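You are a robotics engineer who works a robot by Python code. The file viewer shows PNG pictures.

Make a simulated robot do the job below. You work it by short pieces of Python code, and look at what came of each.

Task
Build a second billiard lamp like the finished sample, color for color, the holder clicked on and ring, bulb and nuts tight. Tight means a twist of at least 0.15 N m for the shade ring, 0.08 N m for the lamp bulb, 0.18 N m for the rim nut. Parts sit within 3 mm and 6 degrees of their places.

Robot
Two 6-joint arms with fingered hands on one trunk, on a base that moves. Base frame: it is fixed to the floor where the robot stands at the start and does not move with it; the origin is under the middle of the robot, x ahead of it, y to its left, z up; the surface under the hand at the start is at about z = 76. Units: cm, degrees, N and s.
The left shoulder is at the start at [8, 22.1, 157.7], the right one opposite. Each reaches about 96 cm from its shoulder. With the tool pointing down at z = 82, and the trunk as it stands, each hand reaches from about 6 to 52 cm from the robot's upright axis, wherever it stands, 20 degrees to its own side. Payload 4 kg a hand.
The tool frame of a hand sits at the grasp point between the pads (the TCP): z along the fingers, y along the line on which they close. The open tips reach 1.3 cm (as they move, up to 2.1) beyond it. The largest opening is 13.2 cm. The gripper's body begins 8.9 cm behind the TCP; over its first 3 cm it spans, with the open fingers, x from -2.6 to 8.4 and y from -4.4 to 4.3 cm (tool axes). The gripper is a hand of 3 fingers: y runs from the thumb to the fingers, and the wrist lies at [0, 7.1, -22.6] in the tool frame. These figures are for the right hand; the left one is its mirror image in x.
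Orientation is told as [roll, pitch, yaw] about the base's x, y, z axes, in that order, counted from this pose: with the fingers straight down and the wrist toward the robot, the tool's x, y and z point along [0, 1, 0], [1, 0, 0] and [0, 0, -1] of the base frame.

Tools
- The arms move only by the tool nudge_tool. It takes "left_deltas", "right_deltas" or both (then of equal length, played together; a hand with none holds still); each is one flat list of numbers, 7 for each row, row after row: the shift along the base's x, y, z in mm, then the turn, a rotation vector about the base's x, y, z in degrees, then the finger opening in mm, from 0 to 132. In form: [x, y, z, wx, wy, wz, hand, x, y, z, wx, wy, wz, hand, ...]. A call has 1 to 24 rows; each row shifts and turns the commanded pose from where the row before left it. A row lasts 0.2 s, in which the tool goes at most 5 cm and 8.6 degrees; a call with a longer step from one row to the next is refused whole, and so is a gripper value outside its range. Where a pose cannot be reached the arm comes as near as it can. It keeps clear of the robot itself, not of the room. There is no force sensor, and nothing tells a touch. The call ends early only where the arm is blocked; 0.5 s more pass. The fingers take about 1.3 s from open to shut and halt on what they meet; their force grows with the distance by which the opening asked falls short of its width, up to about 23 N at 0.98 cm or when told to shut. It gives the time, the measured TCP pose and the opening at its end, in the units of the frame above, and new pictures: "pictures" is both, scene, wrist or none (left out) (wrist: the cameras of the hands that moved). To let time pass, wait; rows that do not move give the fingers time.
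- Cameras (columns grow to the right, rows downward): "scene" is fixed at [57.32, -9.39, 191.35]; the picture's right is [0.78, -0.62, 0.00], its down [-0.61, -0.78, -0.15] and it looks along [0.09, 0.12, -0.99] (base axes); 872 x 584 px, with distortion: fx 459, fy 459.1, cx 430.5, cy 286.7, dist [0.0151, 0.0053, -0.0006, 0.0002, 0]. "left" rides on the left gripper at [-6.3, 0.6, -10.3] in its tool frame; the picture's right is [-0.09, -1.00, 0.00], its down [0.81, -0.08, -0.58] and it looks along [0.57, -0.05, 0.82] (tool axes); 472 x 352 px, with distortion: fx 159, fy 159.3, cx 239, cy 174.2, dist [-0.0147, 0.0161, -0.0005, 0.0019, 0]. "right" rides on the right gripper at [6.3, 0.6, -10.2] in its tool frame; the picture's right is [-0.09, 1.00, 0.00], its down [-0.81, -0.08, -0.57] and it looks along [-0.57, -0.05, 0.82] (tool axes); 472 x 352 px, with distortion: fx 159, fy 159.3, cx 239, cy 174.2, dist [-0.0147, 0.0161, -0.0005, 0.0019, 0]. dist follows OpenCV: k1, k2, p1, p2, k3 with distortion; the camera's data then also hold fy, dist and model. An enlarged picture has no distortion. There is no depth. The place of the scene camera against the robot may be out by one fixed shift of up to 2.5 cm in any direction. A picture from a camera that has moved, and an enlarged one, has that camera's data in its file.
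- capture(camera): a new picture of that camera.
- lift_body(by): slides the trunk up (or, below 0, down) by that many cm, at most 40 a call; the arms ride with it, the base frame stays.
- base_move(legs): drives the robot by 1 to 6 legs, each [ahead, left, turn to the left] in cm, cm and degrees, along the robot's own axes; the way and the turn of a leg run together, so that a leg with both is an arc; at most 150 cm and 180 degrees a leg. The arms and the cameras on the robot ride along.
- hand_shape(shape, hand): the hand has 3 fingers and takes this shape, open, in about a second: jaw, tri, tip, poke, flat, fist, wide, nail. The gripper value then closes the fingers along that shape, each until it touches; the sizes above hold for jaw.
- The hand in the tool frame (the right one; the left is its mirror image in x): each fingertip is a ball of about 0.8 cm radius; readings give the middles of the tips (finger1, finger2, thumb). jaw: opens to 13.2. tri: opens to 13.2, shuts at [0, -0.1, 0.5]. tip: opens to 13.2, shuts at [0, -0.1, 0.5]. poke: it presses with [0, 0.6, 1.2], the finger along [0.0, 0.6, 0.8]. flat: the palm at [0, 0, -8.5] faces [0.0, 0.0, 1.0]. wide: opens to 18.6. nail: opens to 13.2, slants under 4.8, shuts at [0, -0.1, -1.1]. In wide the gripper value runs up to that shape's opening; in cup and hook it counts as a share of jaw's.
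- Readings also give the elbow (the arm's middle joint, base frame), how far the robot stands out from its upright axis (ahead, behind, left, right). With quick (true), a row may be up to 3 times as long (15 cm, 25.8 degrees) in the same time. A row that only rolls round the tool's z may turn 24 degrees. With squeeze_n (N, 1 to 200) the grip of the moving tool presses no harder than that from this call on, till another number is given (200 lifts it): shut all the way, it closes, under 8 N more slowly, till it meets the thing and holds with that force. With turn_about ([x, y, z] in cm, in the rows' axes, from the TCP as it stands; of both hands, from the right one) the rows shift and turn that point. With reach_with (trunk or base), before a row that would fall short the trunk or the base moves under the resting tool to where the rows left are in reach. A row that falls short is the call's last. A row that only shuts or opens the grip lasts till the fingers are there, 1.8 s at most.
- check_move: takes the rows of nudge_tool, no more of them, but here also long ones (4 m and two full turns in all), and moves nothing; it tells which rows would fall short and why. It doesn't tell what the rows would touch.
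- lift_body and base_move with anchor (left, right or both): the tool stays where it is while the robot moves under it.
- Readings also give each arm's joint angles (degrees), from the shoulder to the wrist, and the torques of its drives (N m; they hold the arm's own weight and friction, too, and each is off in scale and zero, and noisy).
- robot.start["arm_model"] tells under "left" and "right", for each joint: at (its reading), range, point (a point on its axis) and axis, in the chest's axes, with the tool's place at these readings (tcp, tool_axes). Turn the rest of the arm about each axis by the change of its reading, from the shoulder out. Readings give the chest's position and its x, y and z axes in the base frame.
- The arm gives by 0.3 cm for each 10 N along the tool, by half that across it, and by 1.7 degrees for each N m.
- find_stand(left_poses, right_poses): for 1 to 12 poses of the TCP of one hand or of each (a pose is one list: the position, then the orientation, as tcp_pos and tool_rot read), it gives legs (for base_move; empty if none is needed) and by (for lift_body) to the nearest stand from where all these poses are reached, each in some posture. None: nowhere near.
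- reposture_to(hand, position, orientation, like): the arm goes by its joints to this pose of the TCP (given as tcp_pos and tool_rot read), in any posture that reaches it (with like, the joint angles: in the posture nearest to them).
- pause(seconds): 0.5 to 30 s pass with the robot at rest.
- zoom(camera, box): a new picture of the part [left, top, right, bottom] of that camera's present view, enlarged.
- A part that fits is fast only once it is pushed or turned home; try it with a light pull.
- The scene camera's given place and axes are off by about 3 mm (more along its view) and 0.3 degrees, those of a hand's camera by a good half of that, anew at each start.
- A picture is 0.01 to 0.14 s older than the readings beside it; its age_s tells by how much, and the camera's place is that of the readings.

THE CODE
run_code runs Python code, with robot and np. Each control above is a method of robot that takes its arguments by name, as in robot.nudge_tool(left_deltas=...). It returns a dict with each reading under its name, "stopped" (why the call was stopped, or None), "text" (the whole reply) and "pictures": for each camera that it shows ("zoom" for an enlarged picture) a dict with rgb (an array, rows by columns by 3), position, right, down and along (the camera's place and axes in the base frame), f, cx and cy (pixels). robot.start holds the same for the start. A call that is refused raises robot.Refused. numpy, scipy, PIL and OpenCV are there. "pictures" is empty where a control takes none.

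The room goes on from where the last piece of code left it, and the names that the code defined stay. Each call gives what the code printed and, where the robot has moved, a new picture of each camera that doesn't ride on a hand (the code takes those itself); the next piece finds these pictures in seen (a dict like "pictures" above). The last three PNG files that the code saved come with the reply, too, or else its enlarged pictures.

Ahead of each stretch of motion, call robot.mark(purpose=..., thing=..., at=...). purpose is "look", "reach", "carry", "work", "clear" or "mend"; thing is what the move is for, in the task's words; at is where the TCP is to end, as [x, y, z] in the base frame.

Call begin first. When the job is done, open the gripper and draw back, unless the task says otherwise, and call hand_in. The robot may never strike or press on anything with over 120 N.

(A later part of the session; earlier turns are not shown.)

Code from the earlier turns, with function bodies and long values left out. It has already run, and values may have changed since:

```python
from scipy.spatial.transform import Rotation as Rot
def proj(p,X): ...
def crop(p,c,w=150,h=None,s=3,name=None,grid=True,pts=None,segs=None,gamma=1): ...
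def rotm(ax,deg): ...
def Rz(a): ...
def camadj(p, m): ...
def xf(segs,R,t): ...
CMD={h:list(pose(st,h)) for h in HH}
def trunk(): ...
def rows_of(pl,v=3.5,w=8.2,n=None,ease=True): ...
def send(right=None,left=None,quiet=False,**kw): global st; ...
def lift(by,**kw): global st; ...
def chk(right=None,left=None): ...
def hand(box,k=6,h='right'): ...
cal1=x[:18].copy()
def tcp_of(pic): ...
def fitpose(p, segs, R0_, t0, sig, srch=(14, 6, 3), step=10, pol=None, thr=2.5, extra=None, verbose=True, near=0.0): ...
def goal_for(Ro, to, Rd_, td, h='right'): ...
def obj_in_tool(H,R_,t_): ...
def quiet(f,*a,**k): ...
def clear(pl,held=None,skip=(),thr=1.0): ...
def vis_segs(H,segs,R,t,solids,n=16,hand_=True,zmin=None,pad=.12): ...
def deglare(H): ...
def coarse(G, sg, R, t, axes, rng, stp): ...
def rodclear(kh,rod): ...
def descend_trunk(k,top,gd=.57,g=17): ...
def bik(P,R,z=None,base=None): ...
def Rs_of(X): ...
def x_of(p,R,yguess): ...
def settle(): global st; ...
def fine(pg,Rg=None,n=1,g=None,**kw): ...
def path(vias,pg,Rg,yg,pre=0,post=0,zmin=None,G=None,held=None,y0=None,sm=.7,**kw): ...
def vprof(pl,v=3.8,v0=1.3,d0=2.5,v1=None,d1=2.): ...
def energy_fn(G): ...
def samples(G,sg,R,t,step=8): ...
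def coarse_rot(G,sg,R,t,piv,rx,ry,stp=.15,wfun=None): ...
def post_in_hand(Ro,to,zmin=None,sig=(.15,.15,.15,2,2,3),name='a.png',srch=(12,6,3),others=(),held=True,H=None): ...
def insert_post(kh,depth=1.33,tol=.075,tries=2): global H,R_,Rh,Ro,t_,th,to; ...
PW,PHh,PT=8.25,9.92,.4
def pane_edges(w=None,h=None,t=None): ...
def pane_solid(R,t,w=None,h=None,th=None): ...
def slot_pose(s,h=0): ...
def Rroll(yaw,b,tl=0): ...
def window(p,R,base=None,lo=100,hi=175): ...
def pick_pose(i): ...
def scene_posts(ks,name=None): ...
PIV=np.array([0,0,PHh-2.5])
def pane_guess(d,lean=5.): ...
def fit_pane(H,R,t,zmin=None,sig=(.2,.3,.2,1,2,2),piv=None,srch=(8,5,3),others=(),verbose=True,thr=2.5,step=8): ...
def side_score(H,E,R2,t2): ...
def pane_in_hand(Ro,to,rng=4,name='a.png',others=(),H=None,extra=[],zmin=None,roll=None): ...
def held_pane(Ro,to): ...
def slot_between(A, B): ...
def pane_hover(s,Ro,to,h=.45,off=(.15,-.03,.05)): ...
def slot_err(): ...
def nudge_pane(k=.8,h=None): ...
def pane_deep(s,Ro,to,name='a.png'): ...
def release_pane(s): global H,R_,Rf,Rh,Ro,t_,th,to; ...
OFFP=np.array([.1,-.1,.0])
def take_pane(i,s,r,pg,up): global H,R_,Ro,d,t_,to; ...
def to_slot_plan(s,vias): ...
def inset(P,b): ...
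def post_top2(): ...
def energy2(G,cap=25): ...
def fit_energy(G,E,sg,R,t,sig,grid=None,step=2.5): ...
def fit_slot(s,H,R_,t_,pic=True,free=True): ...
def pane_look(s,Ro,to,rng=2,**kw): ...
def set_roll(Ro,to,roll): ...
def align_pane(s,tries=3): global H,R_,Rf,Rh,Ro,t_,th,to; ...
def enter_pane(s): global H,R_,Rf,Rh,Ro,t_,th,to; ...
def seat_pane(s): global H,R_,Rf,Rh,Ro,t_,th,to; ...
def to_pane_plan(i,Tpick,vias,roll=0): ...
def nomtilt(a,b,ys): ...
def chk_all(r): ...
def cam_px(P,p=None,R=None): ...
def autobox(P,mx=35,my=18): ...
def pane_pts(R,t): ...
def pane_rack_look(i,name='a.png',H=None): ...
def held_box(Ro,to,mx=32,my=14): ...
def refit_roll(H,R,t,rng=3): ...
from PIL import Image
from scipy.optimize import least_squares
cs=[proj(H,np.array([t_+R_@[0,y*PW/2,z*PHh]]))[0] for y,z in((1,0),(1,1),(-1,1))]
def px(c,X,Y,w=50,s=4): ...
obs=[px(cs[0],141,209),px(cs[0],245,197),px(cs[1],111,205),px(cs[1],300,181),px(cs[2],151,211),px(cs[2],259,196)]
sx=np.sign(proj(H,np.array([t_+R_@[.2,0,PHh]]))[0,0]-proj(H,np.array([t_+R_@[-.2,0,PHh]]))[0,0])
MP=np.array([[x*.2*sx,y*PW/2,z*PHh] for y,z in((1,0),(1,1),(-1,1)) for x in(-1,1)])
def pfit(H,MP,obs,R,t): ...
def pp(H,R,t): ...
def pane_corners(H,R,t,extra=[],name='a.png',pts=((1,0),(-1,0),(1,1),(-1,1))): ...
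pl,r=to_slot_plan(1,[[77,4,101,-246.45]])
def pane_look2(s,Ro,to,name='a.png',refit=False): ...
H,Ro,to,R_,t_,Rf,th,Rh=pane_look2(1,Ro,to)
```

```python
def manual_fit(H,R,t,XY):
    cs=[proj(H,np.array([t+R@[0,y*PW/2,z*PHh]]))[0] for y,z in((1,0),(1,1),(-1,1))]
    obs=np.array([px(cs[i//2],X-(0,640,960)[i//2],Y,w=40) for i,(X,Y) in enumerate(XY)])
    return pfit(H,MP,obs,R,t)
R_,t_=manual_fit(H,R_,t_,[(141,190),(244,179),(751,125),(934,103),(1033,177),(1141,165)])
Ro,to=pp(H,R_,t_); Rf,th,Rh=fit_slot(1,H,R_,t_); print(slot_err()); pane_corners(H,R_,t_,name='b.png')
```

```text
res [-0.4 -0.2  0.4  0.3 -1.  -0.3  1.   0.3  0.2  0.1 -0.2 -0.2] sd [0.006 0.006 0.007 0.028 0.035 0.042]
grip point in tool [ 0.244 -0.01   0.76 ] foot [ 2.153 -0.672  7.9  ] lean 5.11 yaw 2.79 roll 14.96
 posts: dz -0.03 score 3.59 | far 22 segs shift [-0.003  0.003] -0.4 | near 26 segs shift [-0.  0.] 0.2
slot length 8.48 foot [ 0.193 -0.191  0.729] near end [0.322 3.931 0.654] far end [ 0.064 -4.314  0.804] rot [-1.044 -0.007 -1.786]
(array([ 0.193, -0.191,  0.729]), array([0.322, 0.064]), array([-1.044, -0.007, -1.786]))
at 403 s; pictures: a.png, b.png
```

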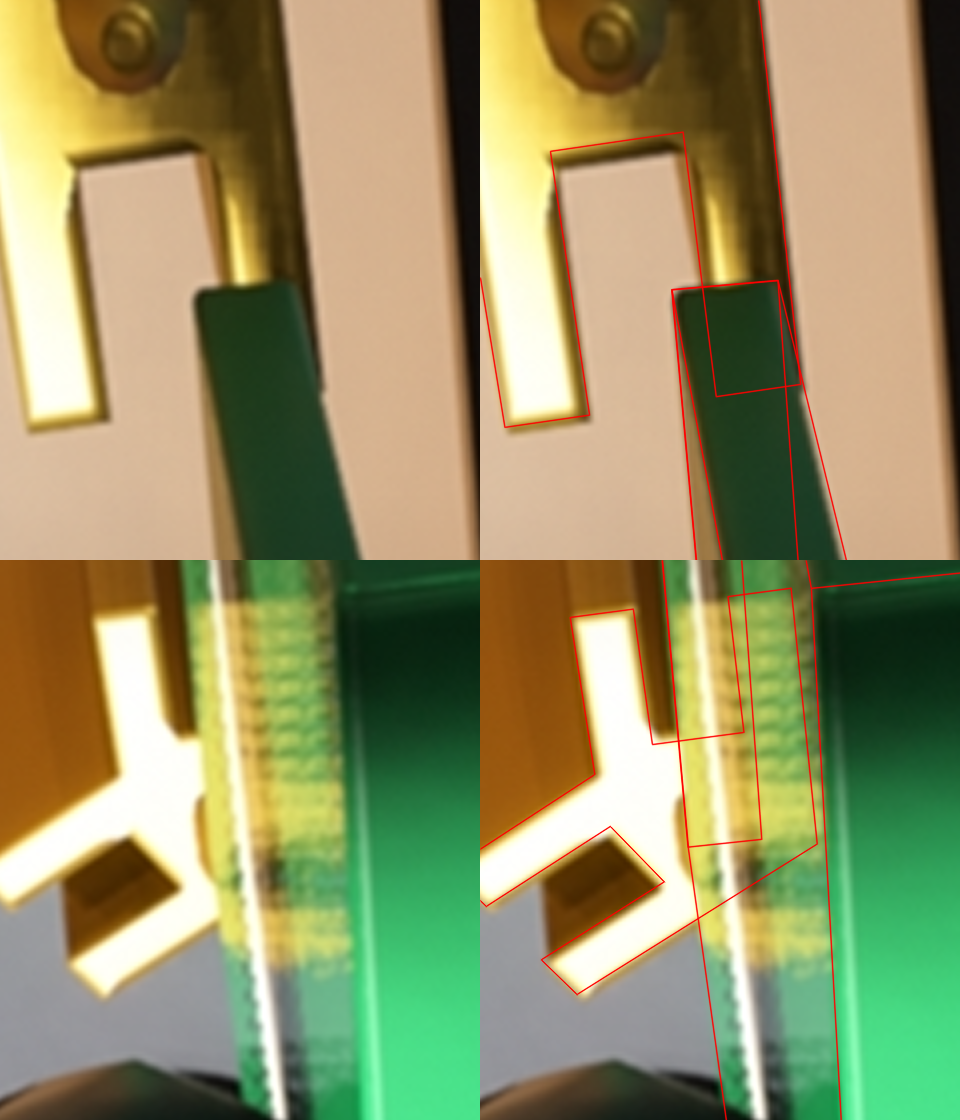

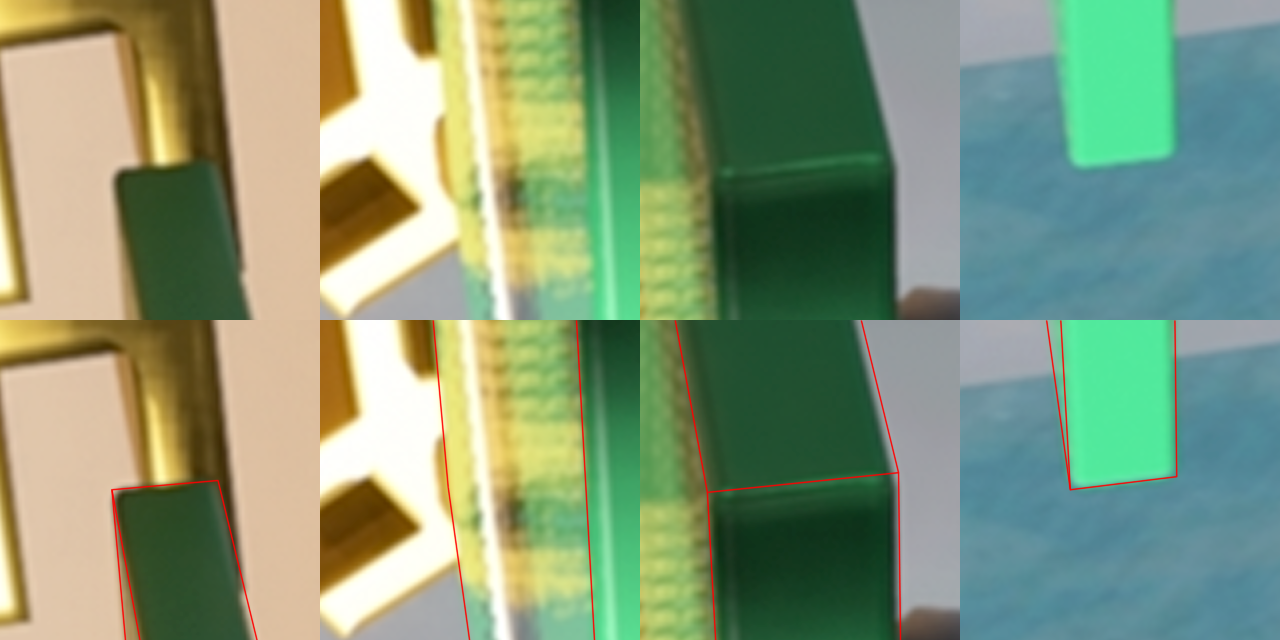

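```python
e,ends,rv=slot_err()
pg,Rg=goal_for(R_,t_,Rf,th+[0,0,.4]+Rh@[e[0]*.1,e[1]*.1,0]); fine(pg,Rg,n=2)
H,Ro,to,R_,t_,Rf,th,Rh=pane_look2(1,Ro,to); print(slot_err()); pane_corners(H,R_,t_,name='b.png')
```

```text
posts: dz 0.02 score 3.56 | far 22 segs shift [-0.005  0.   ] -0.5 | near 27 segs shift [-0.001  0.001] 0.2
slot length 8.48 foot [0.061 0.019 0.408] near end [0.042 4.144 0.418] far end [ 0.08  -4.106  0.398] rot [ 0.139 -0.021  0.267]
(array([0.061, 0.019, 0.408]), array([0.042, 0.08 ]), array([ 0.139, -0.021,  0.267]))
at 404 s; pictures: scene, a.png, b.png
```

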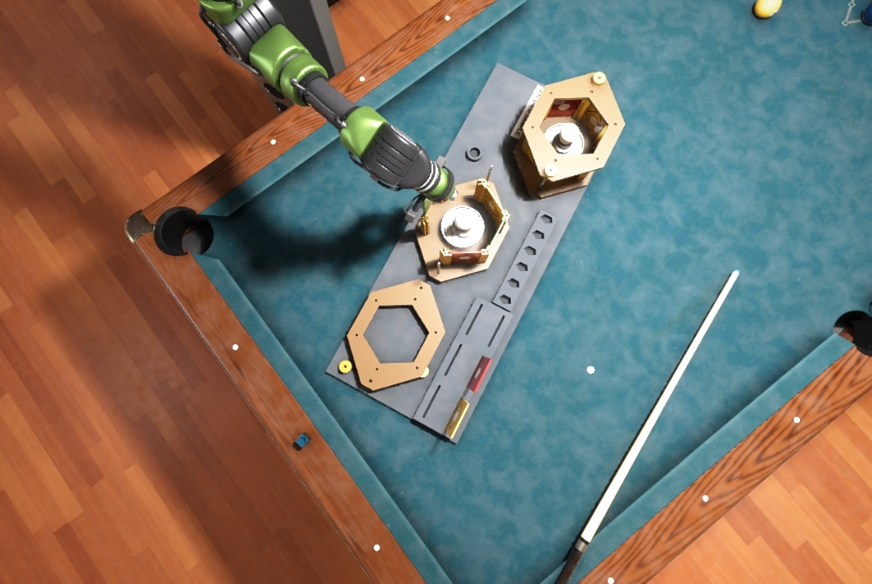

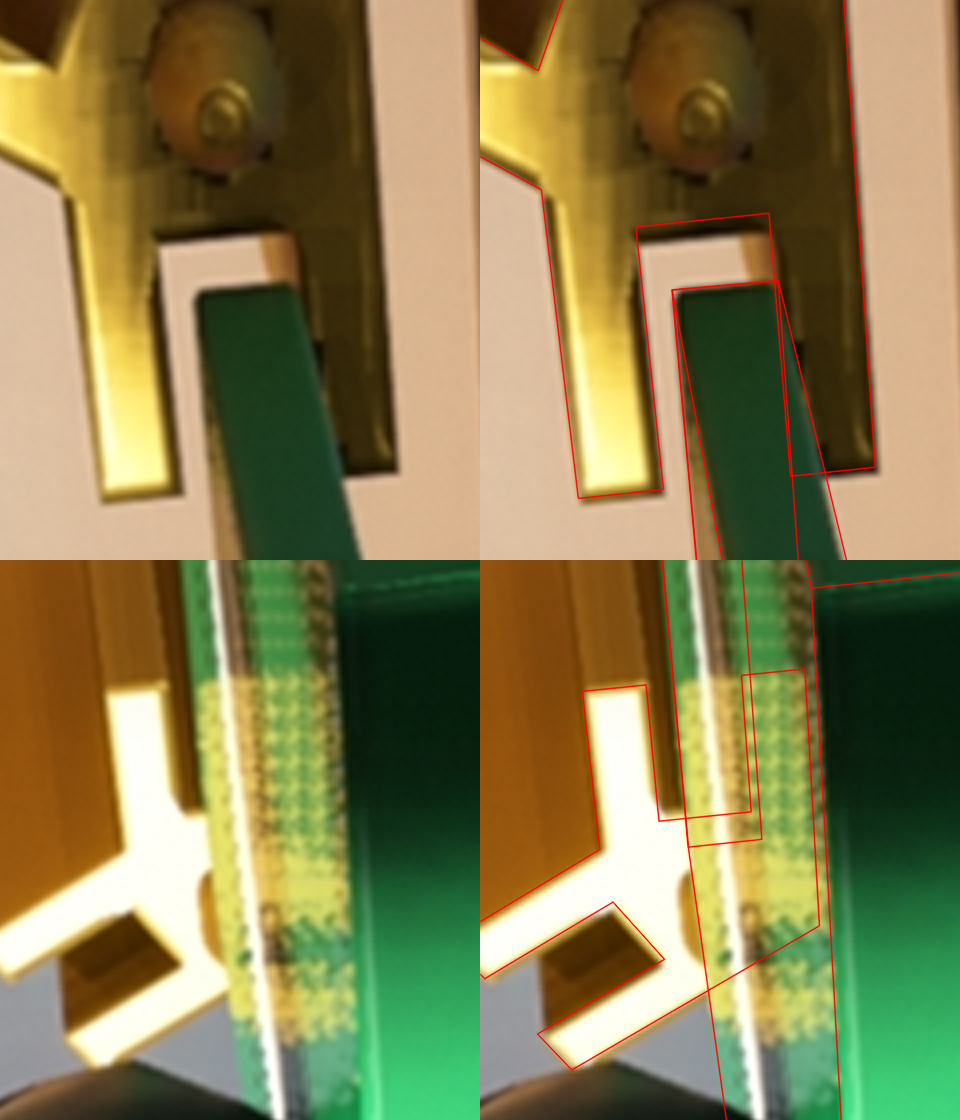

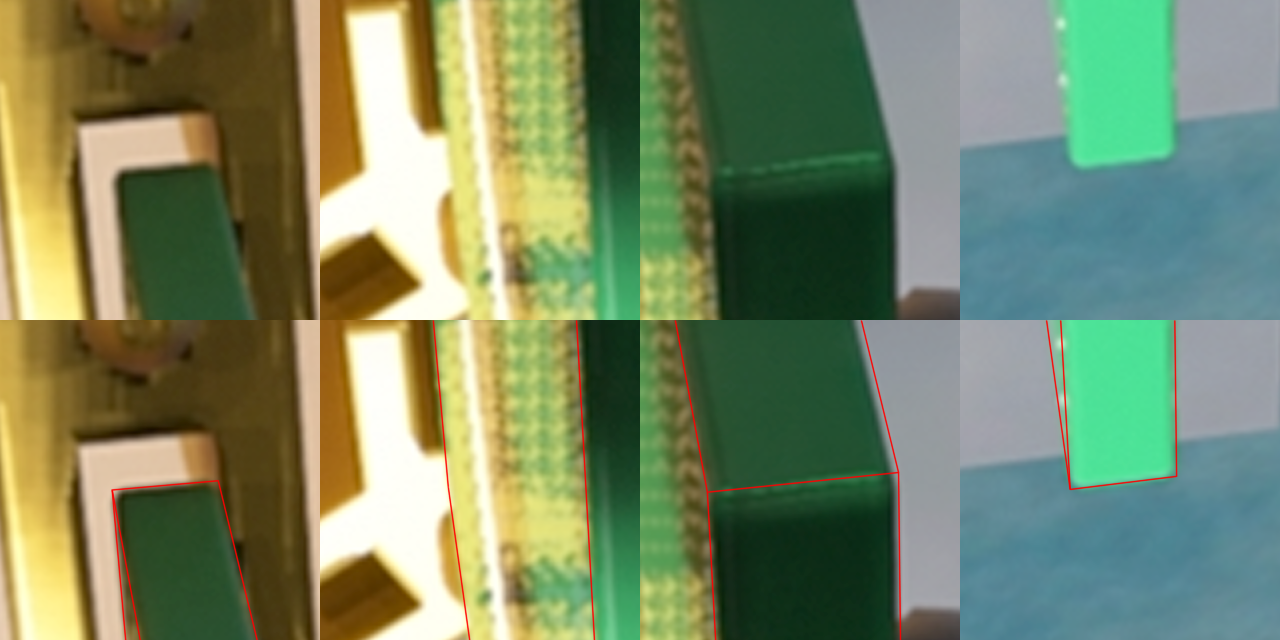

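```python
nudge_pane(.85)
H,Ro,to,R_,t_,Rf,th,Rh=pane_look2(1,Ro,to); print(slot_err())
```

```text
posts: dz -0.01 score 3.47 | far 19 segs shift [-0.005  0.005] -0.6 | near 27 segs shift [-0.001  0.001] 0.3
slot length 8.48 foot [-0.047 -0.047  0.424] near end [-0.067  4.078  0.428] far end [-0.027 -4.172  0.419] rot [ 0.062 -0.028  0.283]
(array([-0.047, -0.047,  0.424]), array([-0.067, -0.027]), array([ 0.062, -0.028,  0.283]))
at 405 s; pictures: scene, a.png
```

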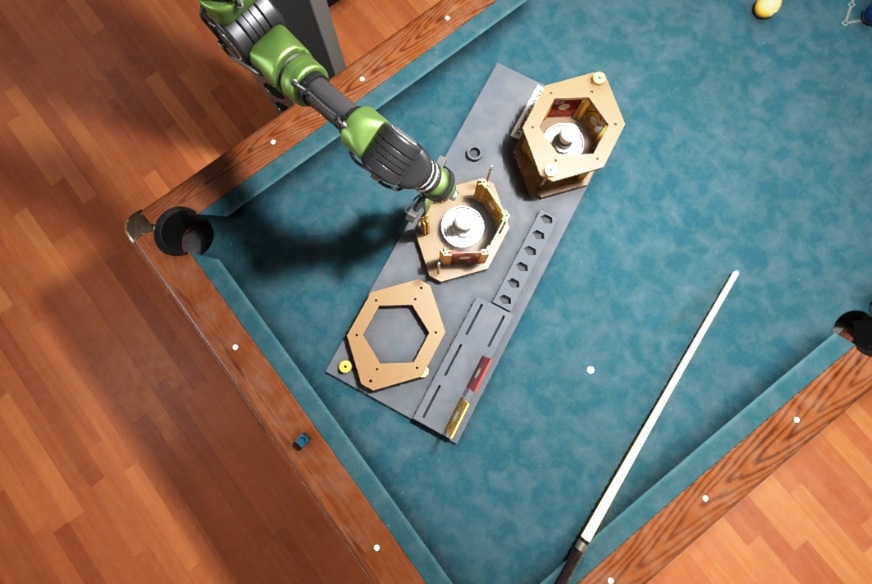

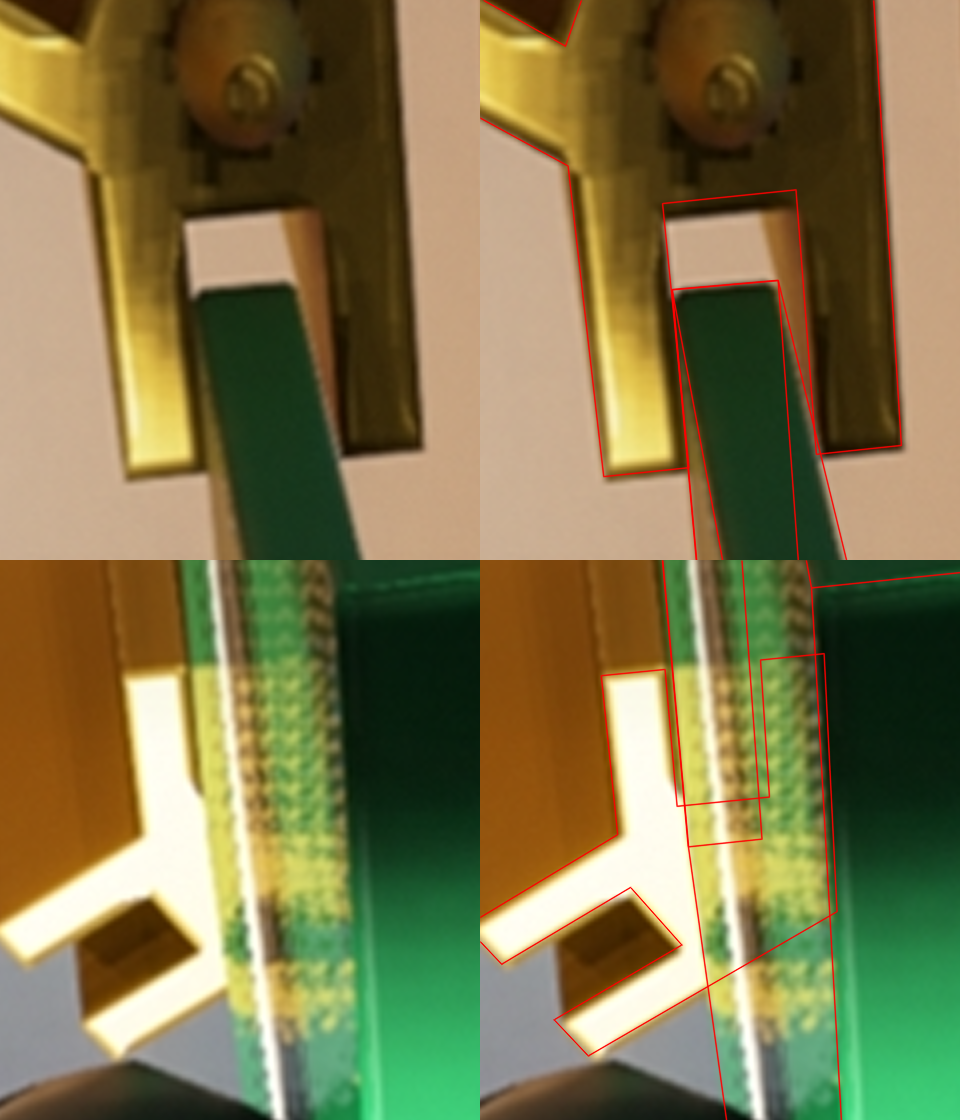

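```python
nudge_pane(.65)
H,Ro,to,R_,t_,Rf,th,Rh=pane_look2(1,Ro,to); print(slot_err())
```

```text
posts: dz -0.01 score 3.56 | far 20 segs shift [-0.003  0.004] -0.5 | near 27 segs shift [-0.     0.002] 0.2
slot length 8.48 foot [ 0.025 -0.008  0.371] near end [0.043 4.117 0.377] far end [ 0.006 -4.133  0.364] rot [ 0.089 -0.017 -0.251]
(array([ 0.025, -0.008,  0.371]), array([0.043, 0.006]), array([ 0.089, -0.017, -0.251]))
at 406 s; pictures: scene, a.png
```

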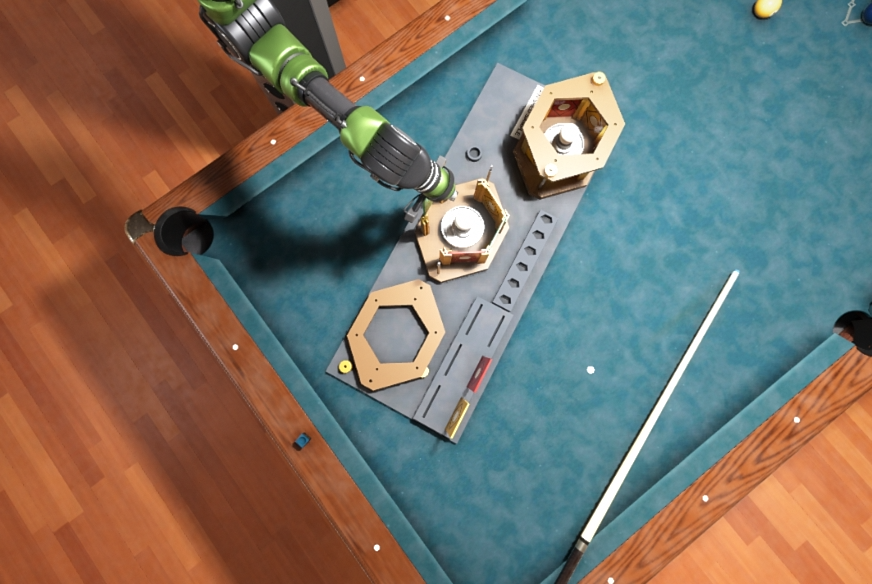

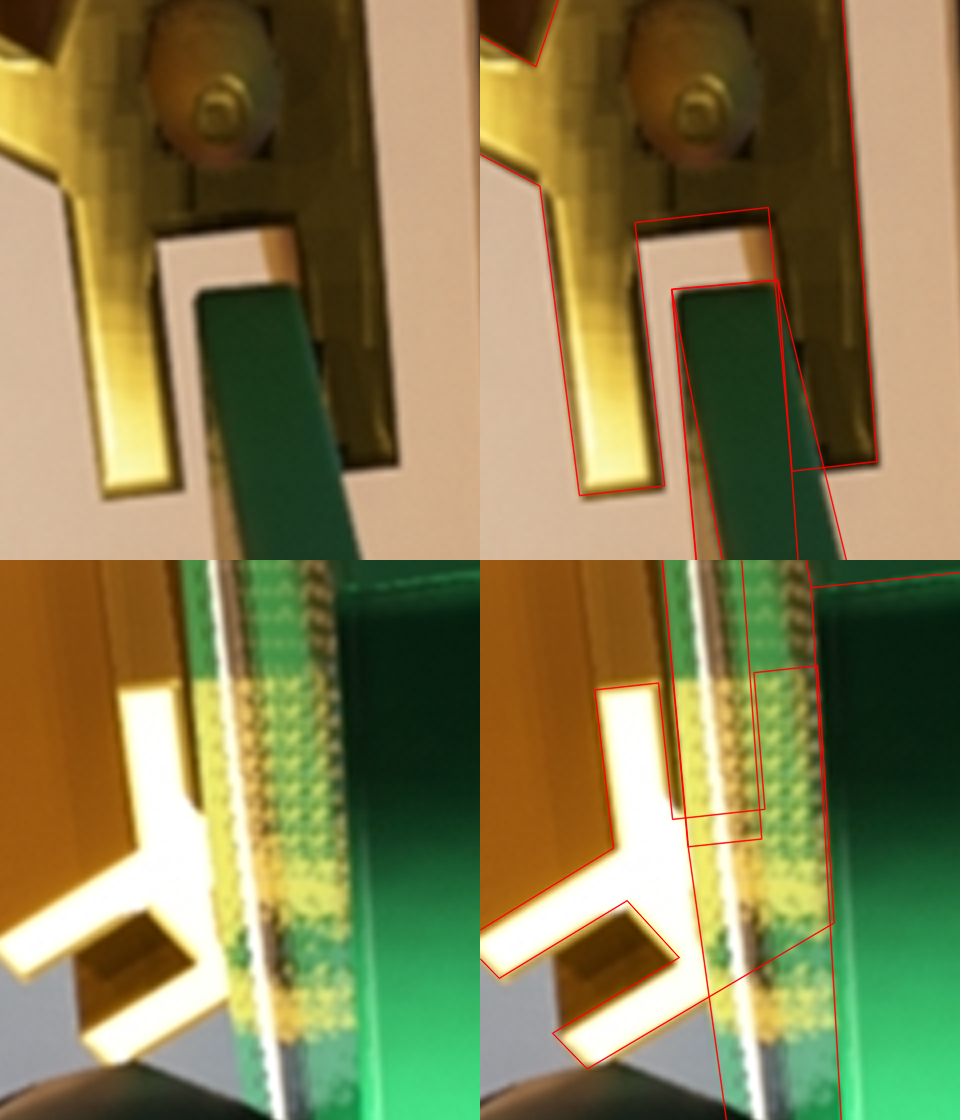

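```python
lift(-slot_err()[0][2]-.55)
H,Ro,to,R_,t_,Rf,th,Rh=pane_look2(1,Ro,to); print(slot_err()); pane_corners(H,R_,t_,name='b.png')
```

```text
t 406.6 right [79.24 16.96 96.57] [-14.8, -5.3, 115.6] w 0.46 | dev [0.044 0.285 0.277] [0.169 0.069 0.039] | trunk 155.95 q [ 16.7  -8.8 106.5  22.9 -67.8 165.4] tq [-1.22  5.97  7.57  0.73  0.36  0.1 ]
 posts: dz 0.05 score 3.32 | far 15 segs shift [-0.007  0.007] -0.9 | near 28 segs shift [0.001 0.002] 0.3
slot length 8.48 foot [-0.017 -0.026 -0.504] near end [-0.002  4.099 -0.496] far end [-0.033 -4.152 -0.513] rot [ 0.121 -0.093 -0.203]
(array([-0.017, -0.026, -0.504]), array([-0.002, -0.033]), array([ 0.121, -0.093, -0.203]))
at 407 s; pictures: scene, a.png, b.png
```

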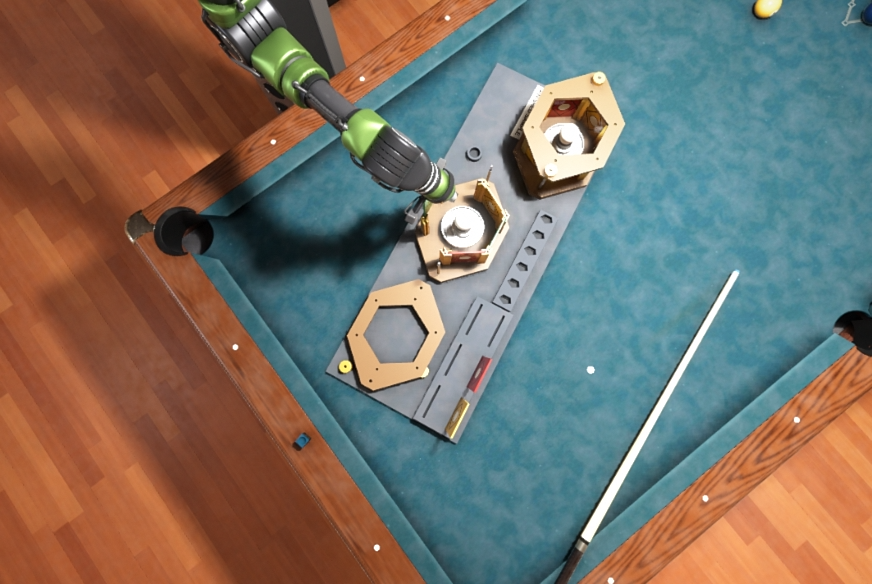

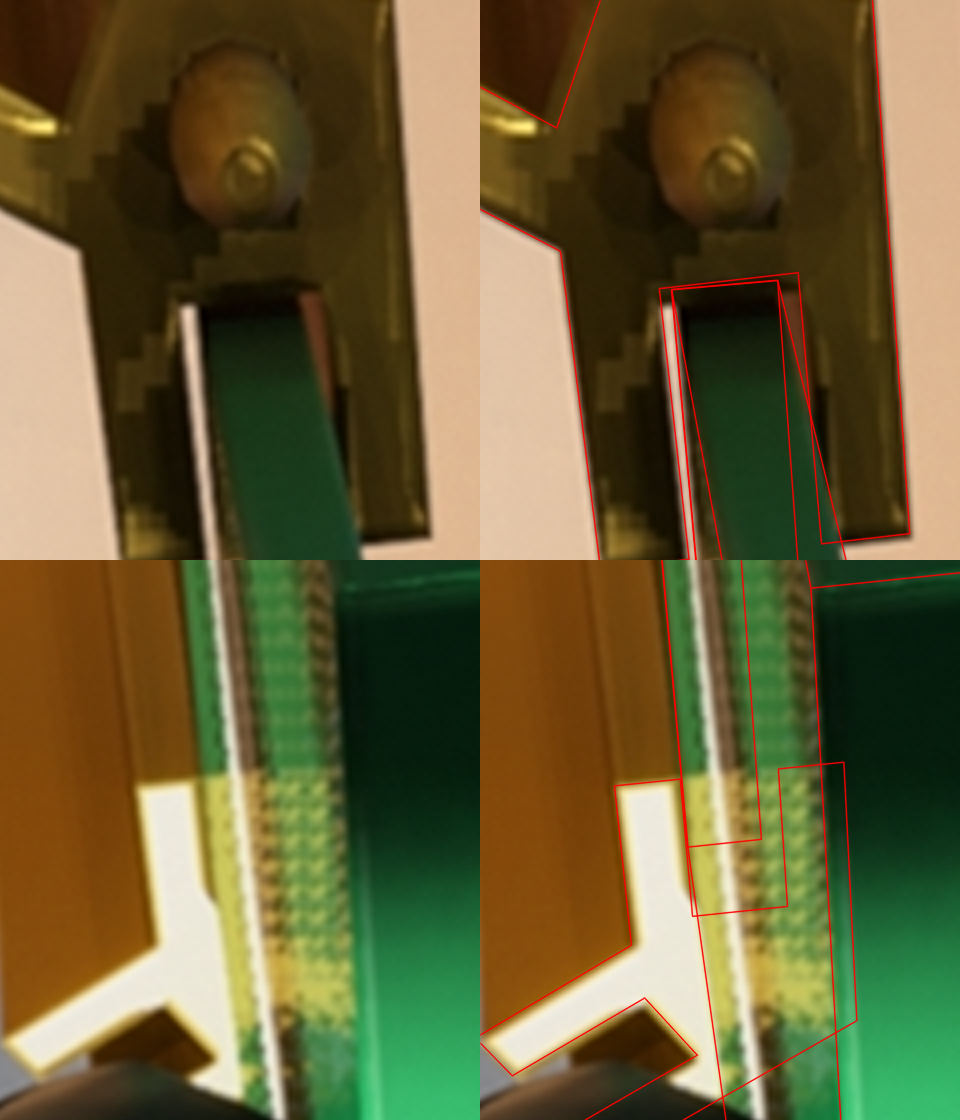

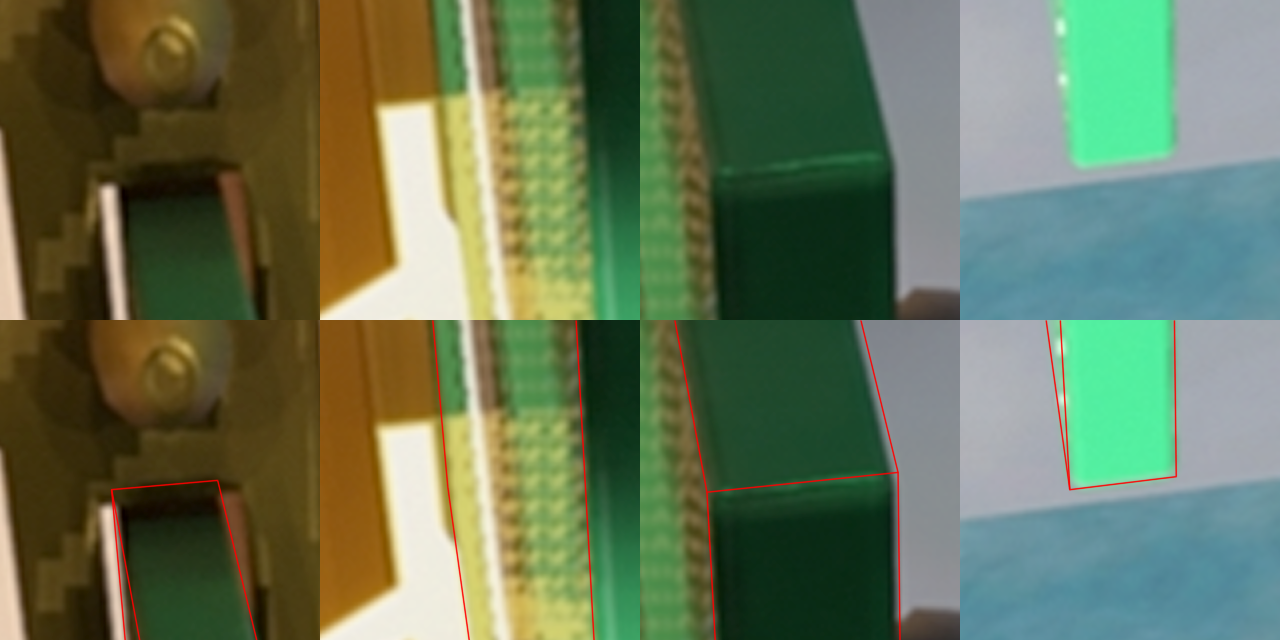

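```python
dz=PHh+slot_err()[0][2]-.08; print(dz)
clear(dict(P=np.array([CMD['right'][0]-[0,0,dz]]),R=[CMD['right'][1]],G=[16]),thr=0)
lift(-dz)
def pane_deep(s,Ro,to,name='a.png'):
    Rs,ts=slot_pose(s,PHh); H=hand(autobox(np.array([ts+Rs@[0,y,0] for y in(-5.8,5.8)]),45,10),k=6); p_,Rt=tcp_of(camadj(H,-cal1[12:18])); R,t=Rt@Ro,p_+Rt@to
    top=[e for e in pane_edges() if e[0][2]>1 and e[1][2]>1]; tp=np.array([0,0,PHh]); t=coarse(H,top,R,t,[R[:,0]],(.3,),.0125)
    R,tt=fitpose(H,[(a-tp,b-tp) for a,b in top],R,t+R@tp,[.2,.3,.3,1e-4,1e-4,1.5],srch=(20,10,5,3),step=4,verbose=False); t=tt-R@tp
    Ro,to=obj_in_tool(H,R,t); print('grip point in tool',to+Ro@PIV,'yaw %.2f'%np.degrees(Ro[1,1]))
    Rf,th,Rh=quiet(fit_slot,s,H,R,t,pic=False); print('pane top in slot frame',Rh.T@(tt-th))
    hh,ww=H['rgb'].shape[:2]; crop(H,np.array([ww,hh])/2,ww//2,hh//2,s=1100/hh,name=name,gamma=.9,grid=False,segs=xf(top,R,t))
    return H,Ro,to,R,t,Rf,th,Rh
H,Ro,to,R_,t_,Rf,th,Rh=pane_deep(1,Ro,to)
```

```text
9.335676067424156
clear {'post1': (1.38, 0.0, 13)}
t 408.4 right [79.15 17.02 87.31] [-14.8, -5.2, 115.6] w 0.46 | dev [-0.046  0.345  0.352] [0.079 0.026 0.039] | trunk 146.56 q [ 16.7  -8.8 106.5  22.9 -67.8 165.5] tq [-1.35  7.08  7.8   0.79  0.33  0.08]
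grip point in tool [ 0.518 -0.002  0.378] yaw 2.84
 posts: dz 0.10 score 2.79 | far 28 segs shift [-0.003  0.009] -0.2 | near 25 segs shift [-0.     0.002] 0.2
slot length 8.47 foot [-0.007  0.311 -9.578] near end [ 0.03   4.435 -9.565] far end [-0.044 -3.814 -9.591] rot [ 0.181 -0.178 -0.514]
pane top in slot frame [-0.039  0.279  0.342]
at 408 s; pictures: scene, a.png
```

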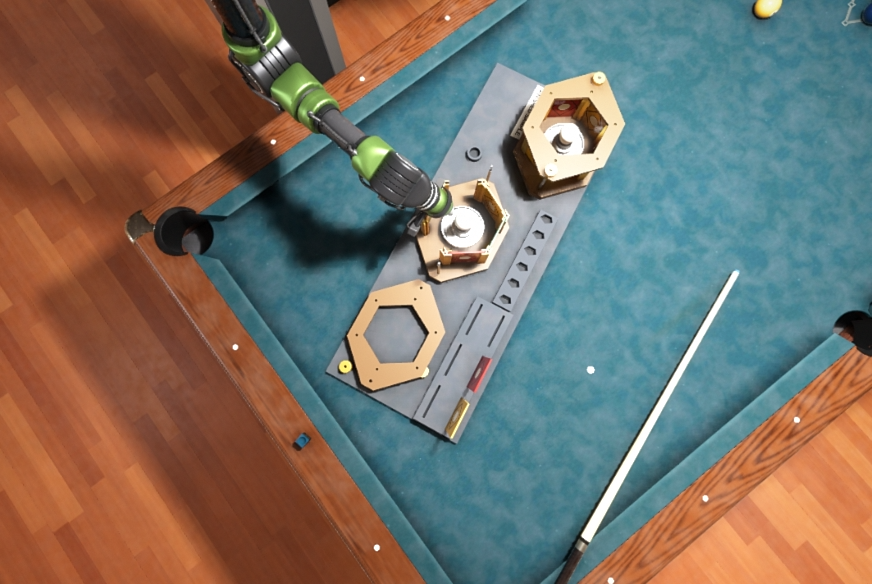

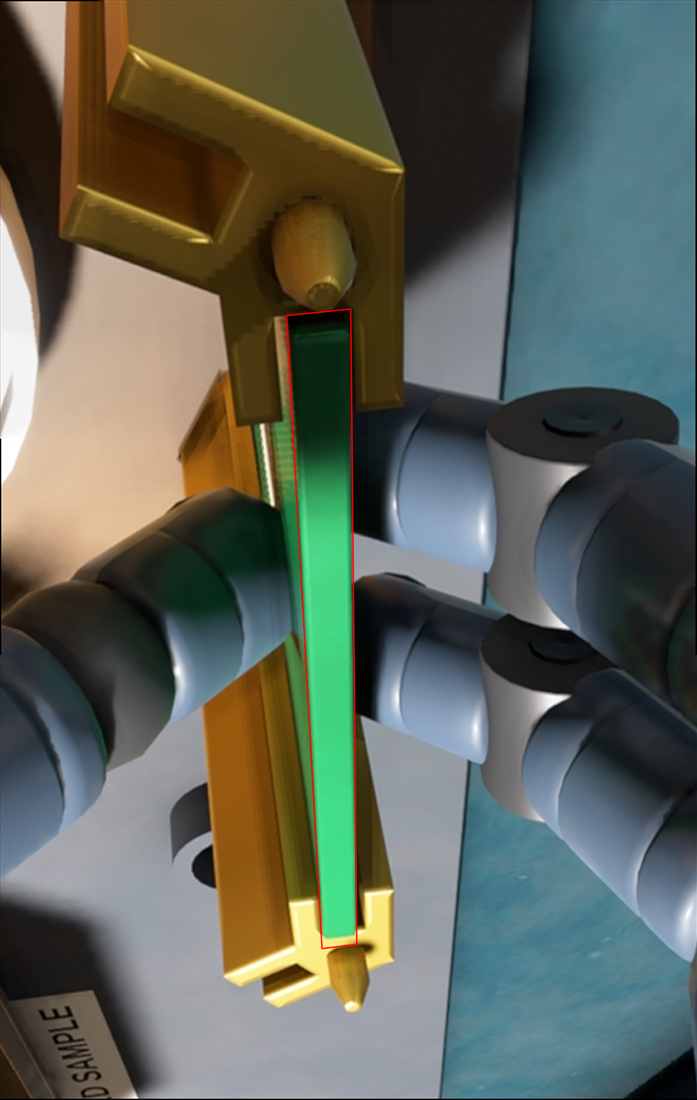

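```python
Ro1,to1=Ro,to
release_pane(1); YCUR=-246.45
Rs,ts=Rh,th
ims=[]
for y in (1,-1):
    c=proj(H,np.array([th+Rh@[0,y*4.1,0]]))[0]; top=[e for e in pane_edges() if e[0][2]>1 and e[1][2]>1]
    ims.append(np.vstack([crop(H,c,70,70,s=3,grid=False,gamma=.6),crop(H,c,70,70,s=3,grid=False,gamma=.6,segs=xf(top,Rh,th-[0,0,PHh]))]))
Image.fromarray(np.hstack(ims)).save('b.png')
```

```text
grip point in tool [0.504 0.054 0.385] yaw 2.78
 posts: dz 0.09 score 2.67 | far 27 segs shift [-0.002  0.016] -0.1 | near 26 segs shift [0.    0.001] 0.3
slot length 8.46 foot [ 0.031  0.3   -9.583] near end [ 0.056  4.425 -9.569] far end [ 0.007 -3.825 -9.597] rot [ 0.196 -0.199 -0.342]
pane top in slot frame [-0.004  0.266  0.336]
at 410 s; pictures: scene, a.png, b.png
```

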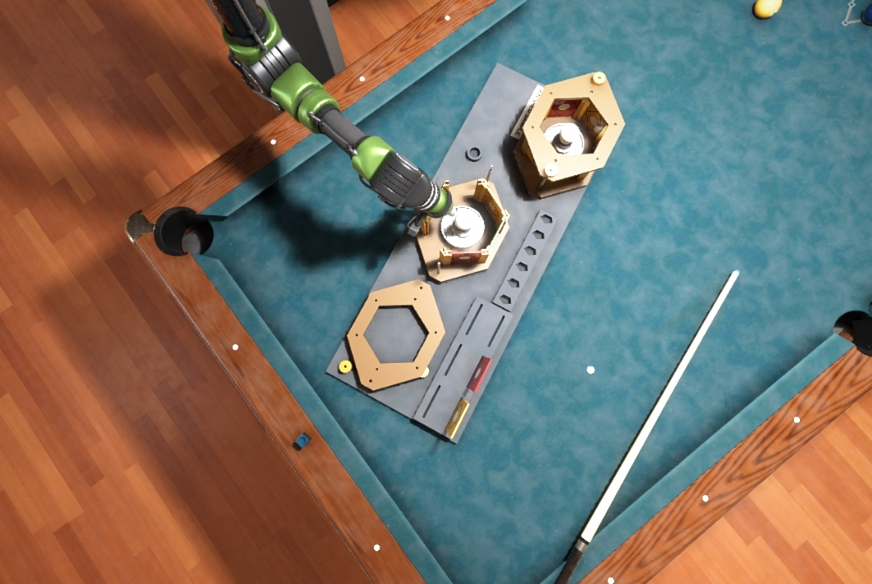

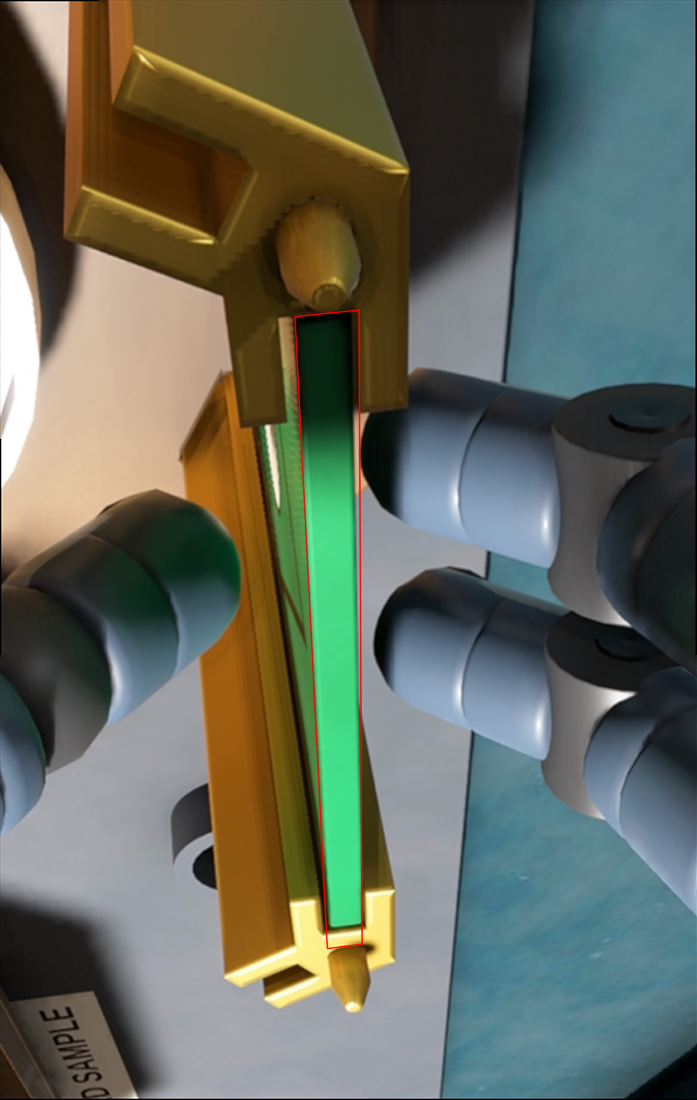

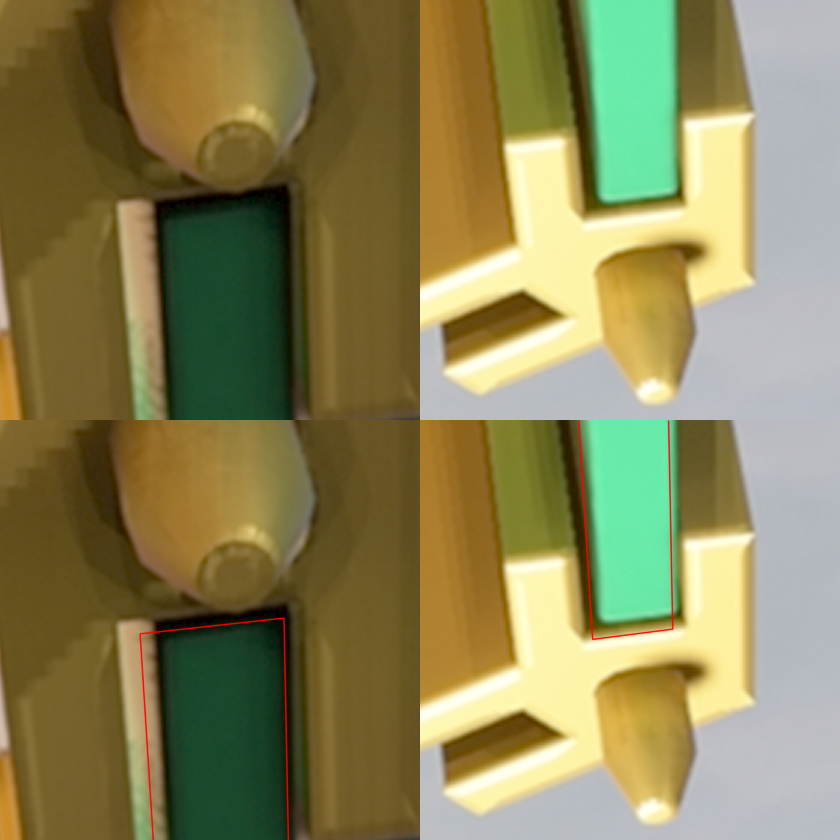

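```python
ROLL=15
def to_pane_plan(i,Tpick,vias,roll=0,dyaw=0,pre=4.7):
    pg,Rg=pick_pose(i); pg=pg+OFFP; dz=trunk()-Tpick; y0=YCUR; n=Rh[:,0]*np.sign(Rh[:,0]@CMD['right'][1][:,1])
    pl=path(vias,pg+[0,0,dz],Rg,-246.45,pre=pre,preR=Rz(dyaw)@rotm(n,roll)@CMD['right'][1],post=1.5 if dz<6 else 0,zmin=min(91.,pg[2]+dz),wt=.25,G=([0,.25,.8,1],[16,16,43,43]),y0=y0)
    print('dz',dz); r=rows_of(pl,v=vprof(pl,3.8,1.6,3.,v1=2.)); print(len(r)); chk(r); return pl,r,pg,dz
pg,Rg=pick_pose(1); print(window(pg,Rg))
for z in (138,140,141,142): print(z,bik(pg[None],Rg[None],z))
pl,r,pg,dz=to_pane_plan(1,140.5,[[72,0,94,-240]],dyaw=2); print(np.round(r,1))
```

```text
(np.float64(100.0), np.float64(142.0))
138 (array([[ 26.387,  41.32 ,  45.472,   7.979, -45.015, 145.682]]), array([69.074]))
140 (array([[ 26.383,  42.544,  39.831,   8.665, -40.645, 144.749]]), array([70.006]))
141 (array([[ 26.38 ,  43.457,  36.413,   9.134, -38.169, 144.142]]), array([70.489]))
142 (array([[ 26.378,  44.693,  32.339,   9.755, -35.37 , 143.367]]), array([70.983]))
right out of reach 0 tilt 0 qmin [ 17.  -8.  38.   9. -76. 145.] qmax [ 26.  43. 113.  23. -39. 167.] jump 1.0
clear {'rodB': (1.3, 0.38, 12), 'post2': (1.49, 0.07, 12), 'pane_1': (1.35, 0.04, 12), 'floor': (1.17, 0.99, 25)}
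right out of reach 0 tilt 3 qmin [ 16.  -9.  38.   9. -76. 145.] qmax [ 26.  43. 112.  23. -39. 166.] jump 0.8
clear {'rodB': (1.29, 0.45, 12), 'post1': (1.38, 0.0, 13), 'post2': (1.49, 0.17, 12), 'pane_1': (0.26, 0.05, 0)}
dz 6.060000000000002
15
every row is in reach
[[  0.    0.    8.5  -0.    0.    0.4  16. ]
 [ -0.   -0.   16.5  -0.    0.    0.7  16. ]
 [ -3.7 -10.4  23.5  -0.5   0.7   0.9  16. ]
 [-12.1 -34.    5.4  -1.5   2.2  -0.2  16. ]
 [-12.1 -34.1   5.1  -1.5   2.2  -0.2  16. ]
 [-12.2 -34.1   4.6  -1.5   2.2  -0.2  18.2]
 [-13.4 -33.9   2.5  -1.6   2.3  -0.3  22.6]
 [-16.1 -32.7  -1.5  -1.6   2.3  -0.2  27.2]
 [-16.9 -32.2  -3.3  -1.6   2.3  -0.2  31.7]
 [-16.9 -32.2  -3.7  -1.6   2.3  -0.2  36.2]
 [-16.8 -32.2  -3.8  -1.6   2.3  -0.2  40.8]
 [-16.7 -32.2  -4.   -1.5   2.3  -0.2  43. ]
 [-16.2 -31.5  -5.4  -1.5   2.2  -0.2  43. ]
 [ -8.  -15.7  -4.5  -0.8   1.1  -0.1  43. ]
 [ -3.3  -6.5  -2.5  -0.4   0.4  -0.1  43. ]]
at 410 s; pictures: scene
```

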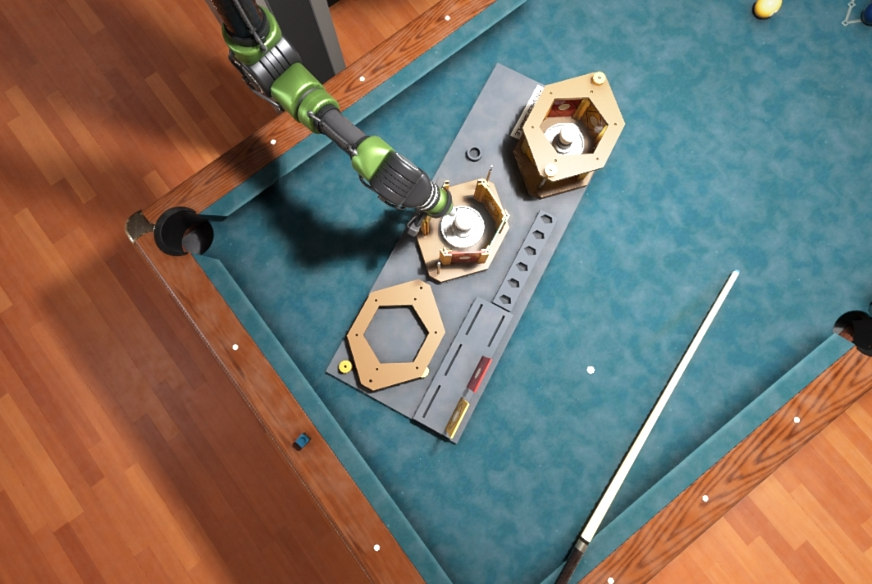

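```python
pl,r,pg,dz=to_pane_plan(1,140.5,[[72,0,94,-240]],dyaw=2,pre=5.6)
r=rows_of(pl,v=vprof(pl,3.8,1.7,3.6,v1=2.)); print(np.round(r[:5],1),len(r)); chk(r)
P=np.cumsum(r[:,:3],0)/10; assert np.linalg.norm(P[P[:,2]<3.6][:,:2][:3],axis=1).max()<.15
take_pane(1,0,r,pg,14.2)
```

```text
right out of reach 0 tilt 0 qmin [ 17.  -7.  38.   9. -77. 145.] qmax [ 26.  43. 114.  23. -39. 167.] jump 1.0
clear {'rodB': (1.3, 0.38, 12), 'floor': (1.17, 0.99, 25)}
right out of reach 0 tilt 4 qmin [ 16.  -9.  38.   9. -77. 145.] qmax [ 26.  43. 114.  23. -39. 167.] jump 0.9
clear {'rodB': (1.3, 0.46, 12), 'post1': (1.38, 0.0, 13), 'pane_1': (0.26, 0.05, 0)}
dz 6.060000000000002
15
every row is in reach
[[  0.    0.    9.2  -0.    0.    0.3  16. ]
 [  0.    0.   17.2  -0.    0.    0.6  16. ]
 [ -0.8  -2.1  26.5  -0.1   0.1   0.9  16. ]
 [-12.7 -33.5   7.   -1.5   2.2  -0.1  16. ]
 [-13.2 -34.8   3.7  -1.6   2.3  -0.2  16. ]] 15
every row is in reach
t 413.2 right [ 62.72 -19.13  91.03] [14.7, -0.2, 113.6] w 4.15 | dev [-0.028  0.357  0.33 ] [ 0.304 -0.196  0.052] | trunk 146.53 q [ 26.6  42.5  39.7   9.  -40.6 144.4] tq [-1.4  22.44  7.87  0.46  0.6   0.01]
 fit [-0.    -0.    -0.     0.     0.004 -0.006] sd [0.007 0.009 0.003 0.    0.151 0.126] n 69 med 0.39 inl 0.87
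foot [ 62.74  -19.729  76.842] top [ 63.194 -20.771  86.696] tcp [ 62.687 -19.175  91.151] lean [ 0.012 -6.582 -0.202]
to go: U -0.17 V -0.23 z -6.39
t 414.5 right [ 62.72 -19.17  84.73] [14.7, -0.2, 113.6] w 4.15 | dev [-0.028  0.317  0.37 ] [ 0.304 -0.196  0.052] | trunk 140.41 q [ 26.7  42.7  38.9   9.2 -40.  144.2] tq [-1.23 22.36  7.54  0.42  0.61 -0.03]
 fit [ 0.    -0.    -0.001 -0.    -0.    -0.007] sd [0.005 0.007 0.003 0.    0.105 0.12 ] n 88 med 0.64 inl 0.82
foot [ 62.709 -19.739  76.841] top [ 63.153 -20.759  86.698] tcp [ 62.61  -19.206  84.758] lean [ 0.016 -6.437 -0.28 ]
to go: U -0.12 V -0.23 z 0.00
t 420.6 right [ 62.91 -19.12  98.86] [14.7, -0.2, 113.6] w 0.18 | dev [0.162 0.367 0.3  ] [ 0.304 -0.196  0.052] | trunk 154.23 q [ 26.6  42.1  40.7   8.9 -41.2 144.7] tq [-1.17 21.66  8.05  0.3   0.51  0.05]
0.18 [[1.21, 0.83, 0.47], [-1.21, 0.64, 0.56], [0.03, -0.99, 0.31]]
 fit [-0.     0.     0.     0.006  0.003 -0.004] sd [0.002 0.004 0.009 0.115 0.025 0.038] n 127 med 0.18 inl 1.00
grip point in tool [-0.018 -0.023  0.479] foot [-1.837 -0.763  7.635] lean 5.72 yaw 0.24 roll -14.26 score 2.65
at 421 s; pictures: scene, b.png, a.png
```

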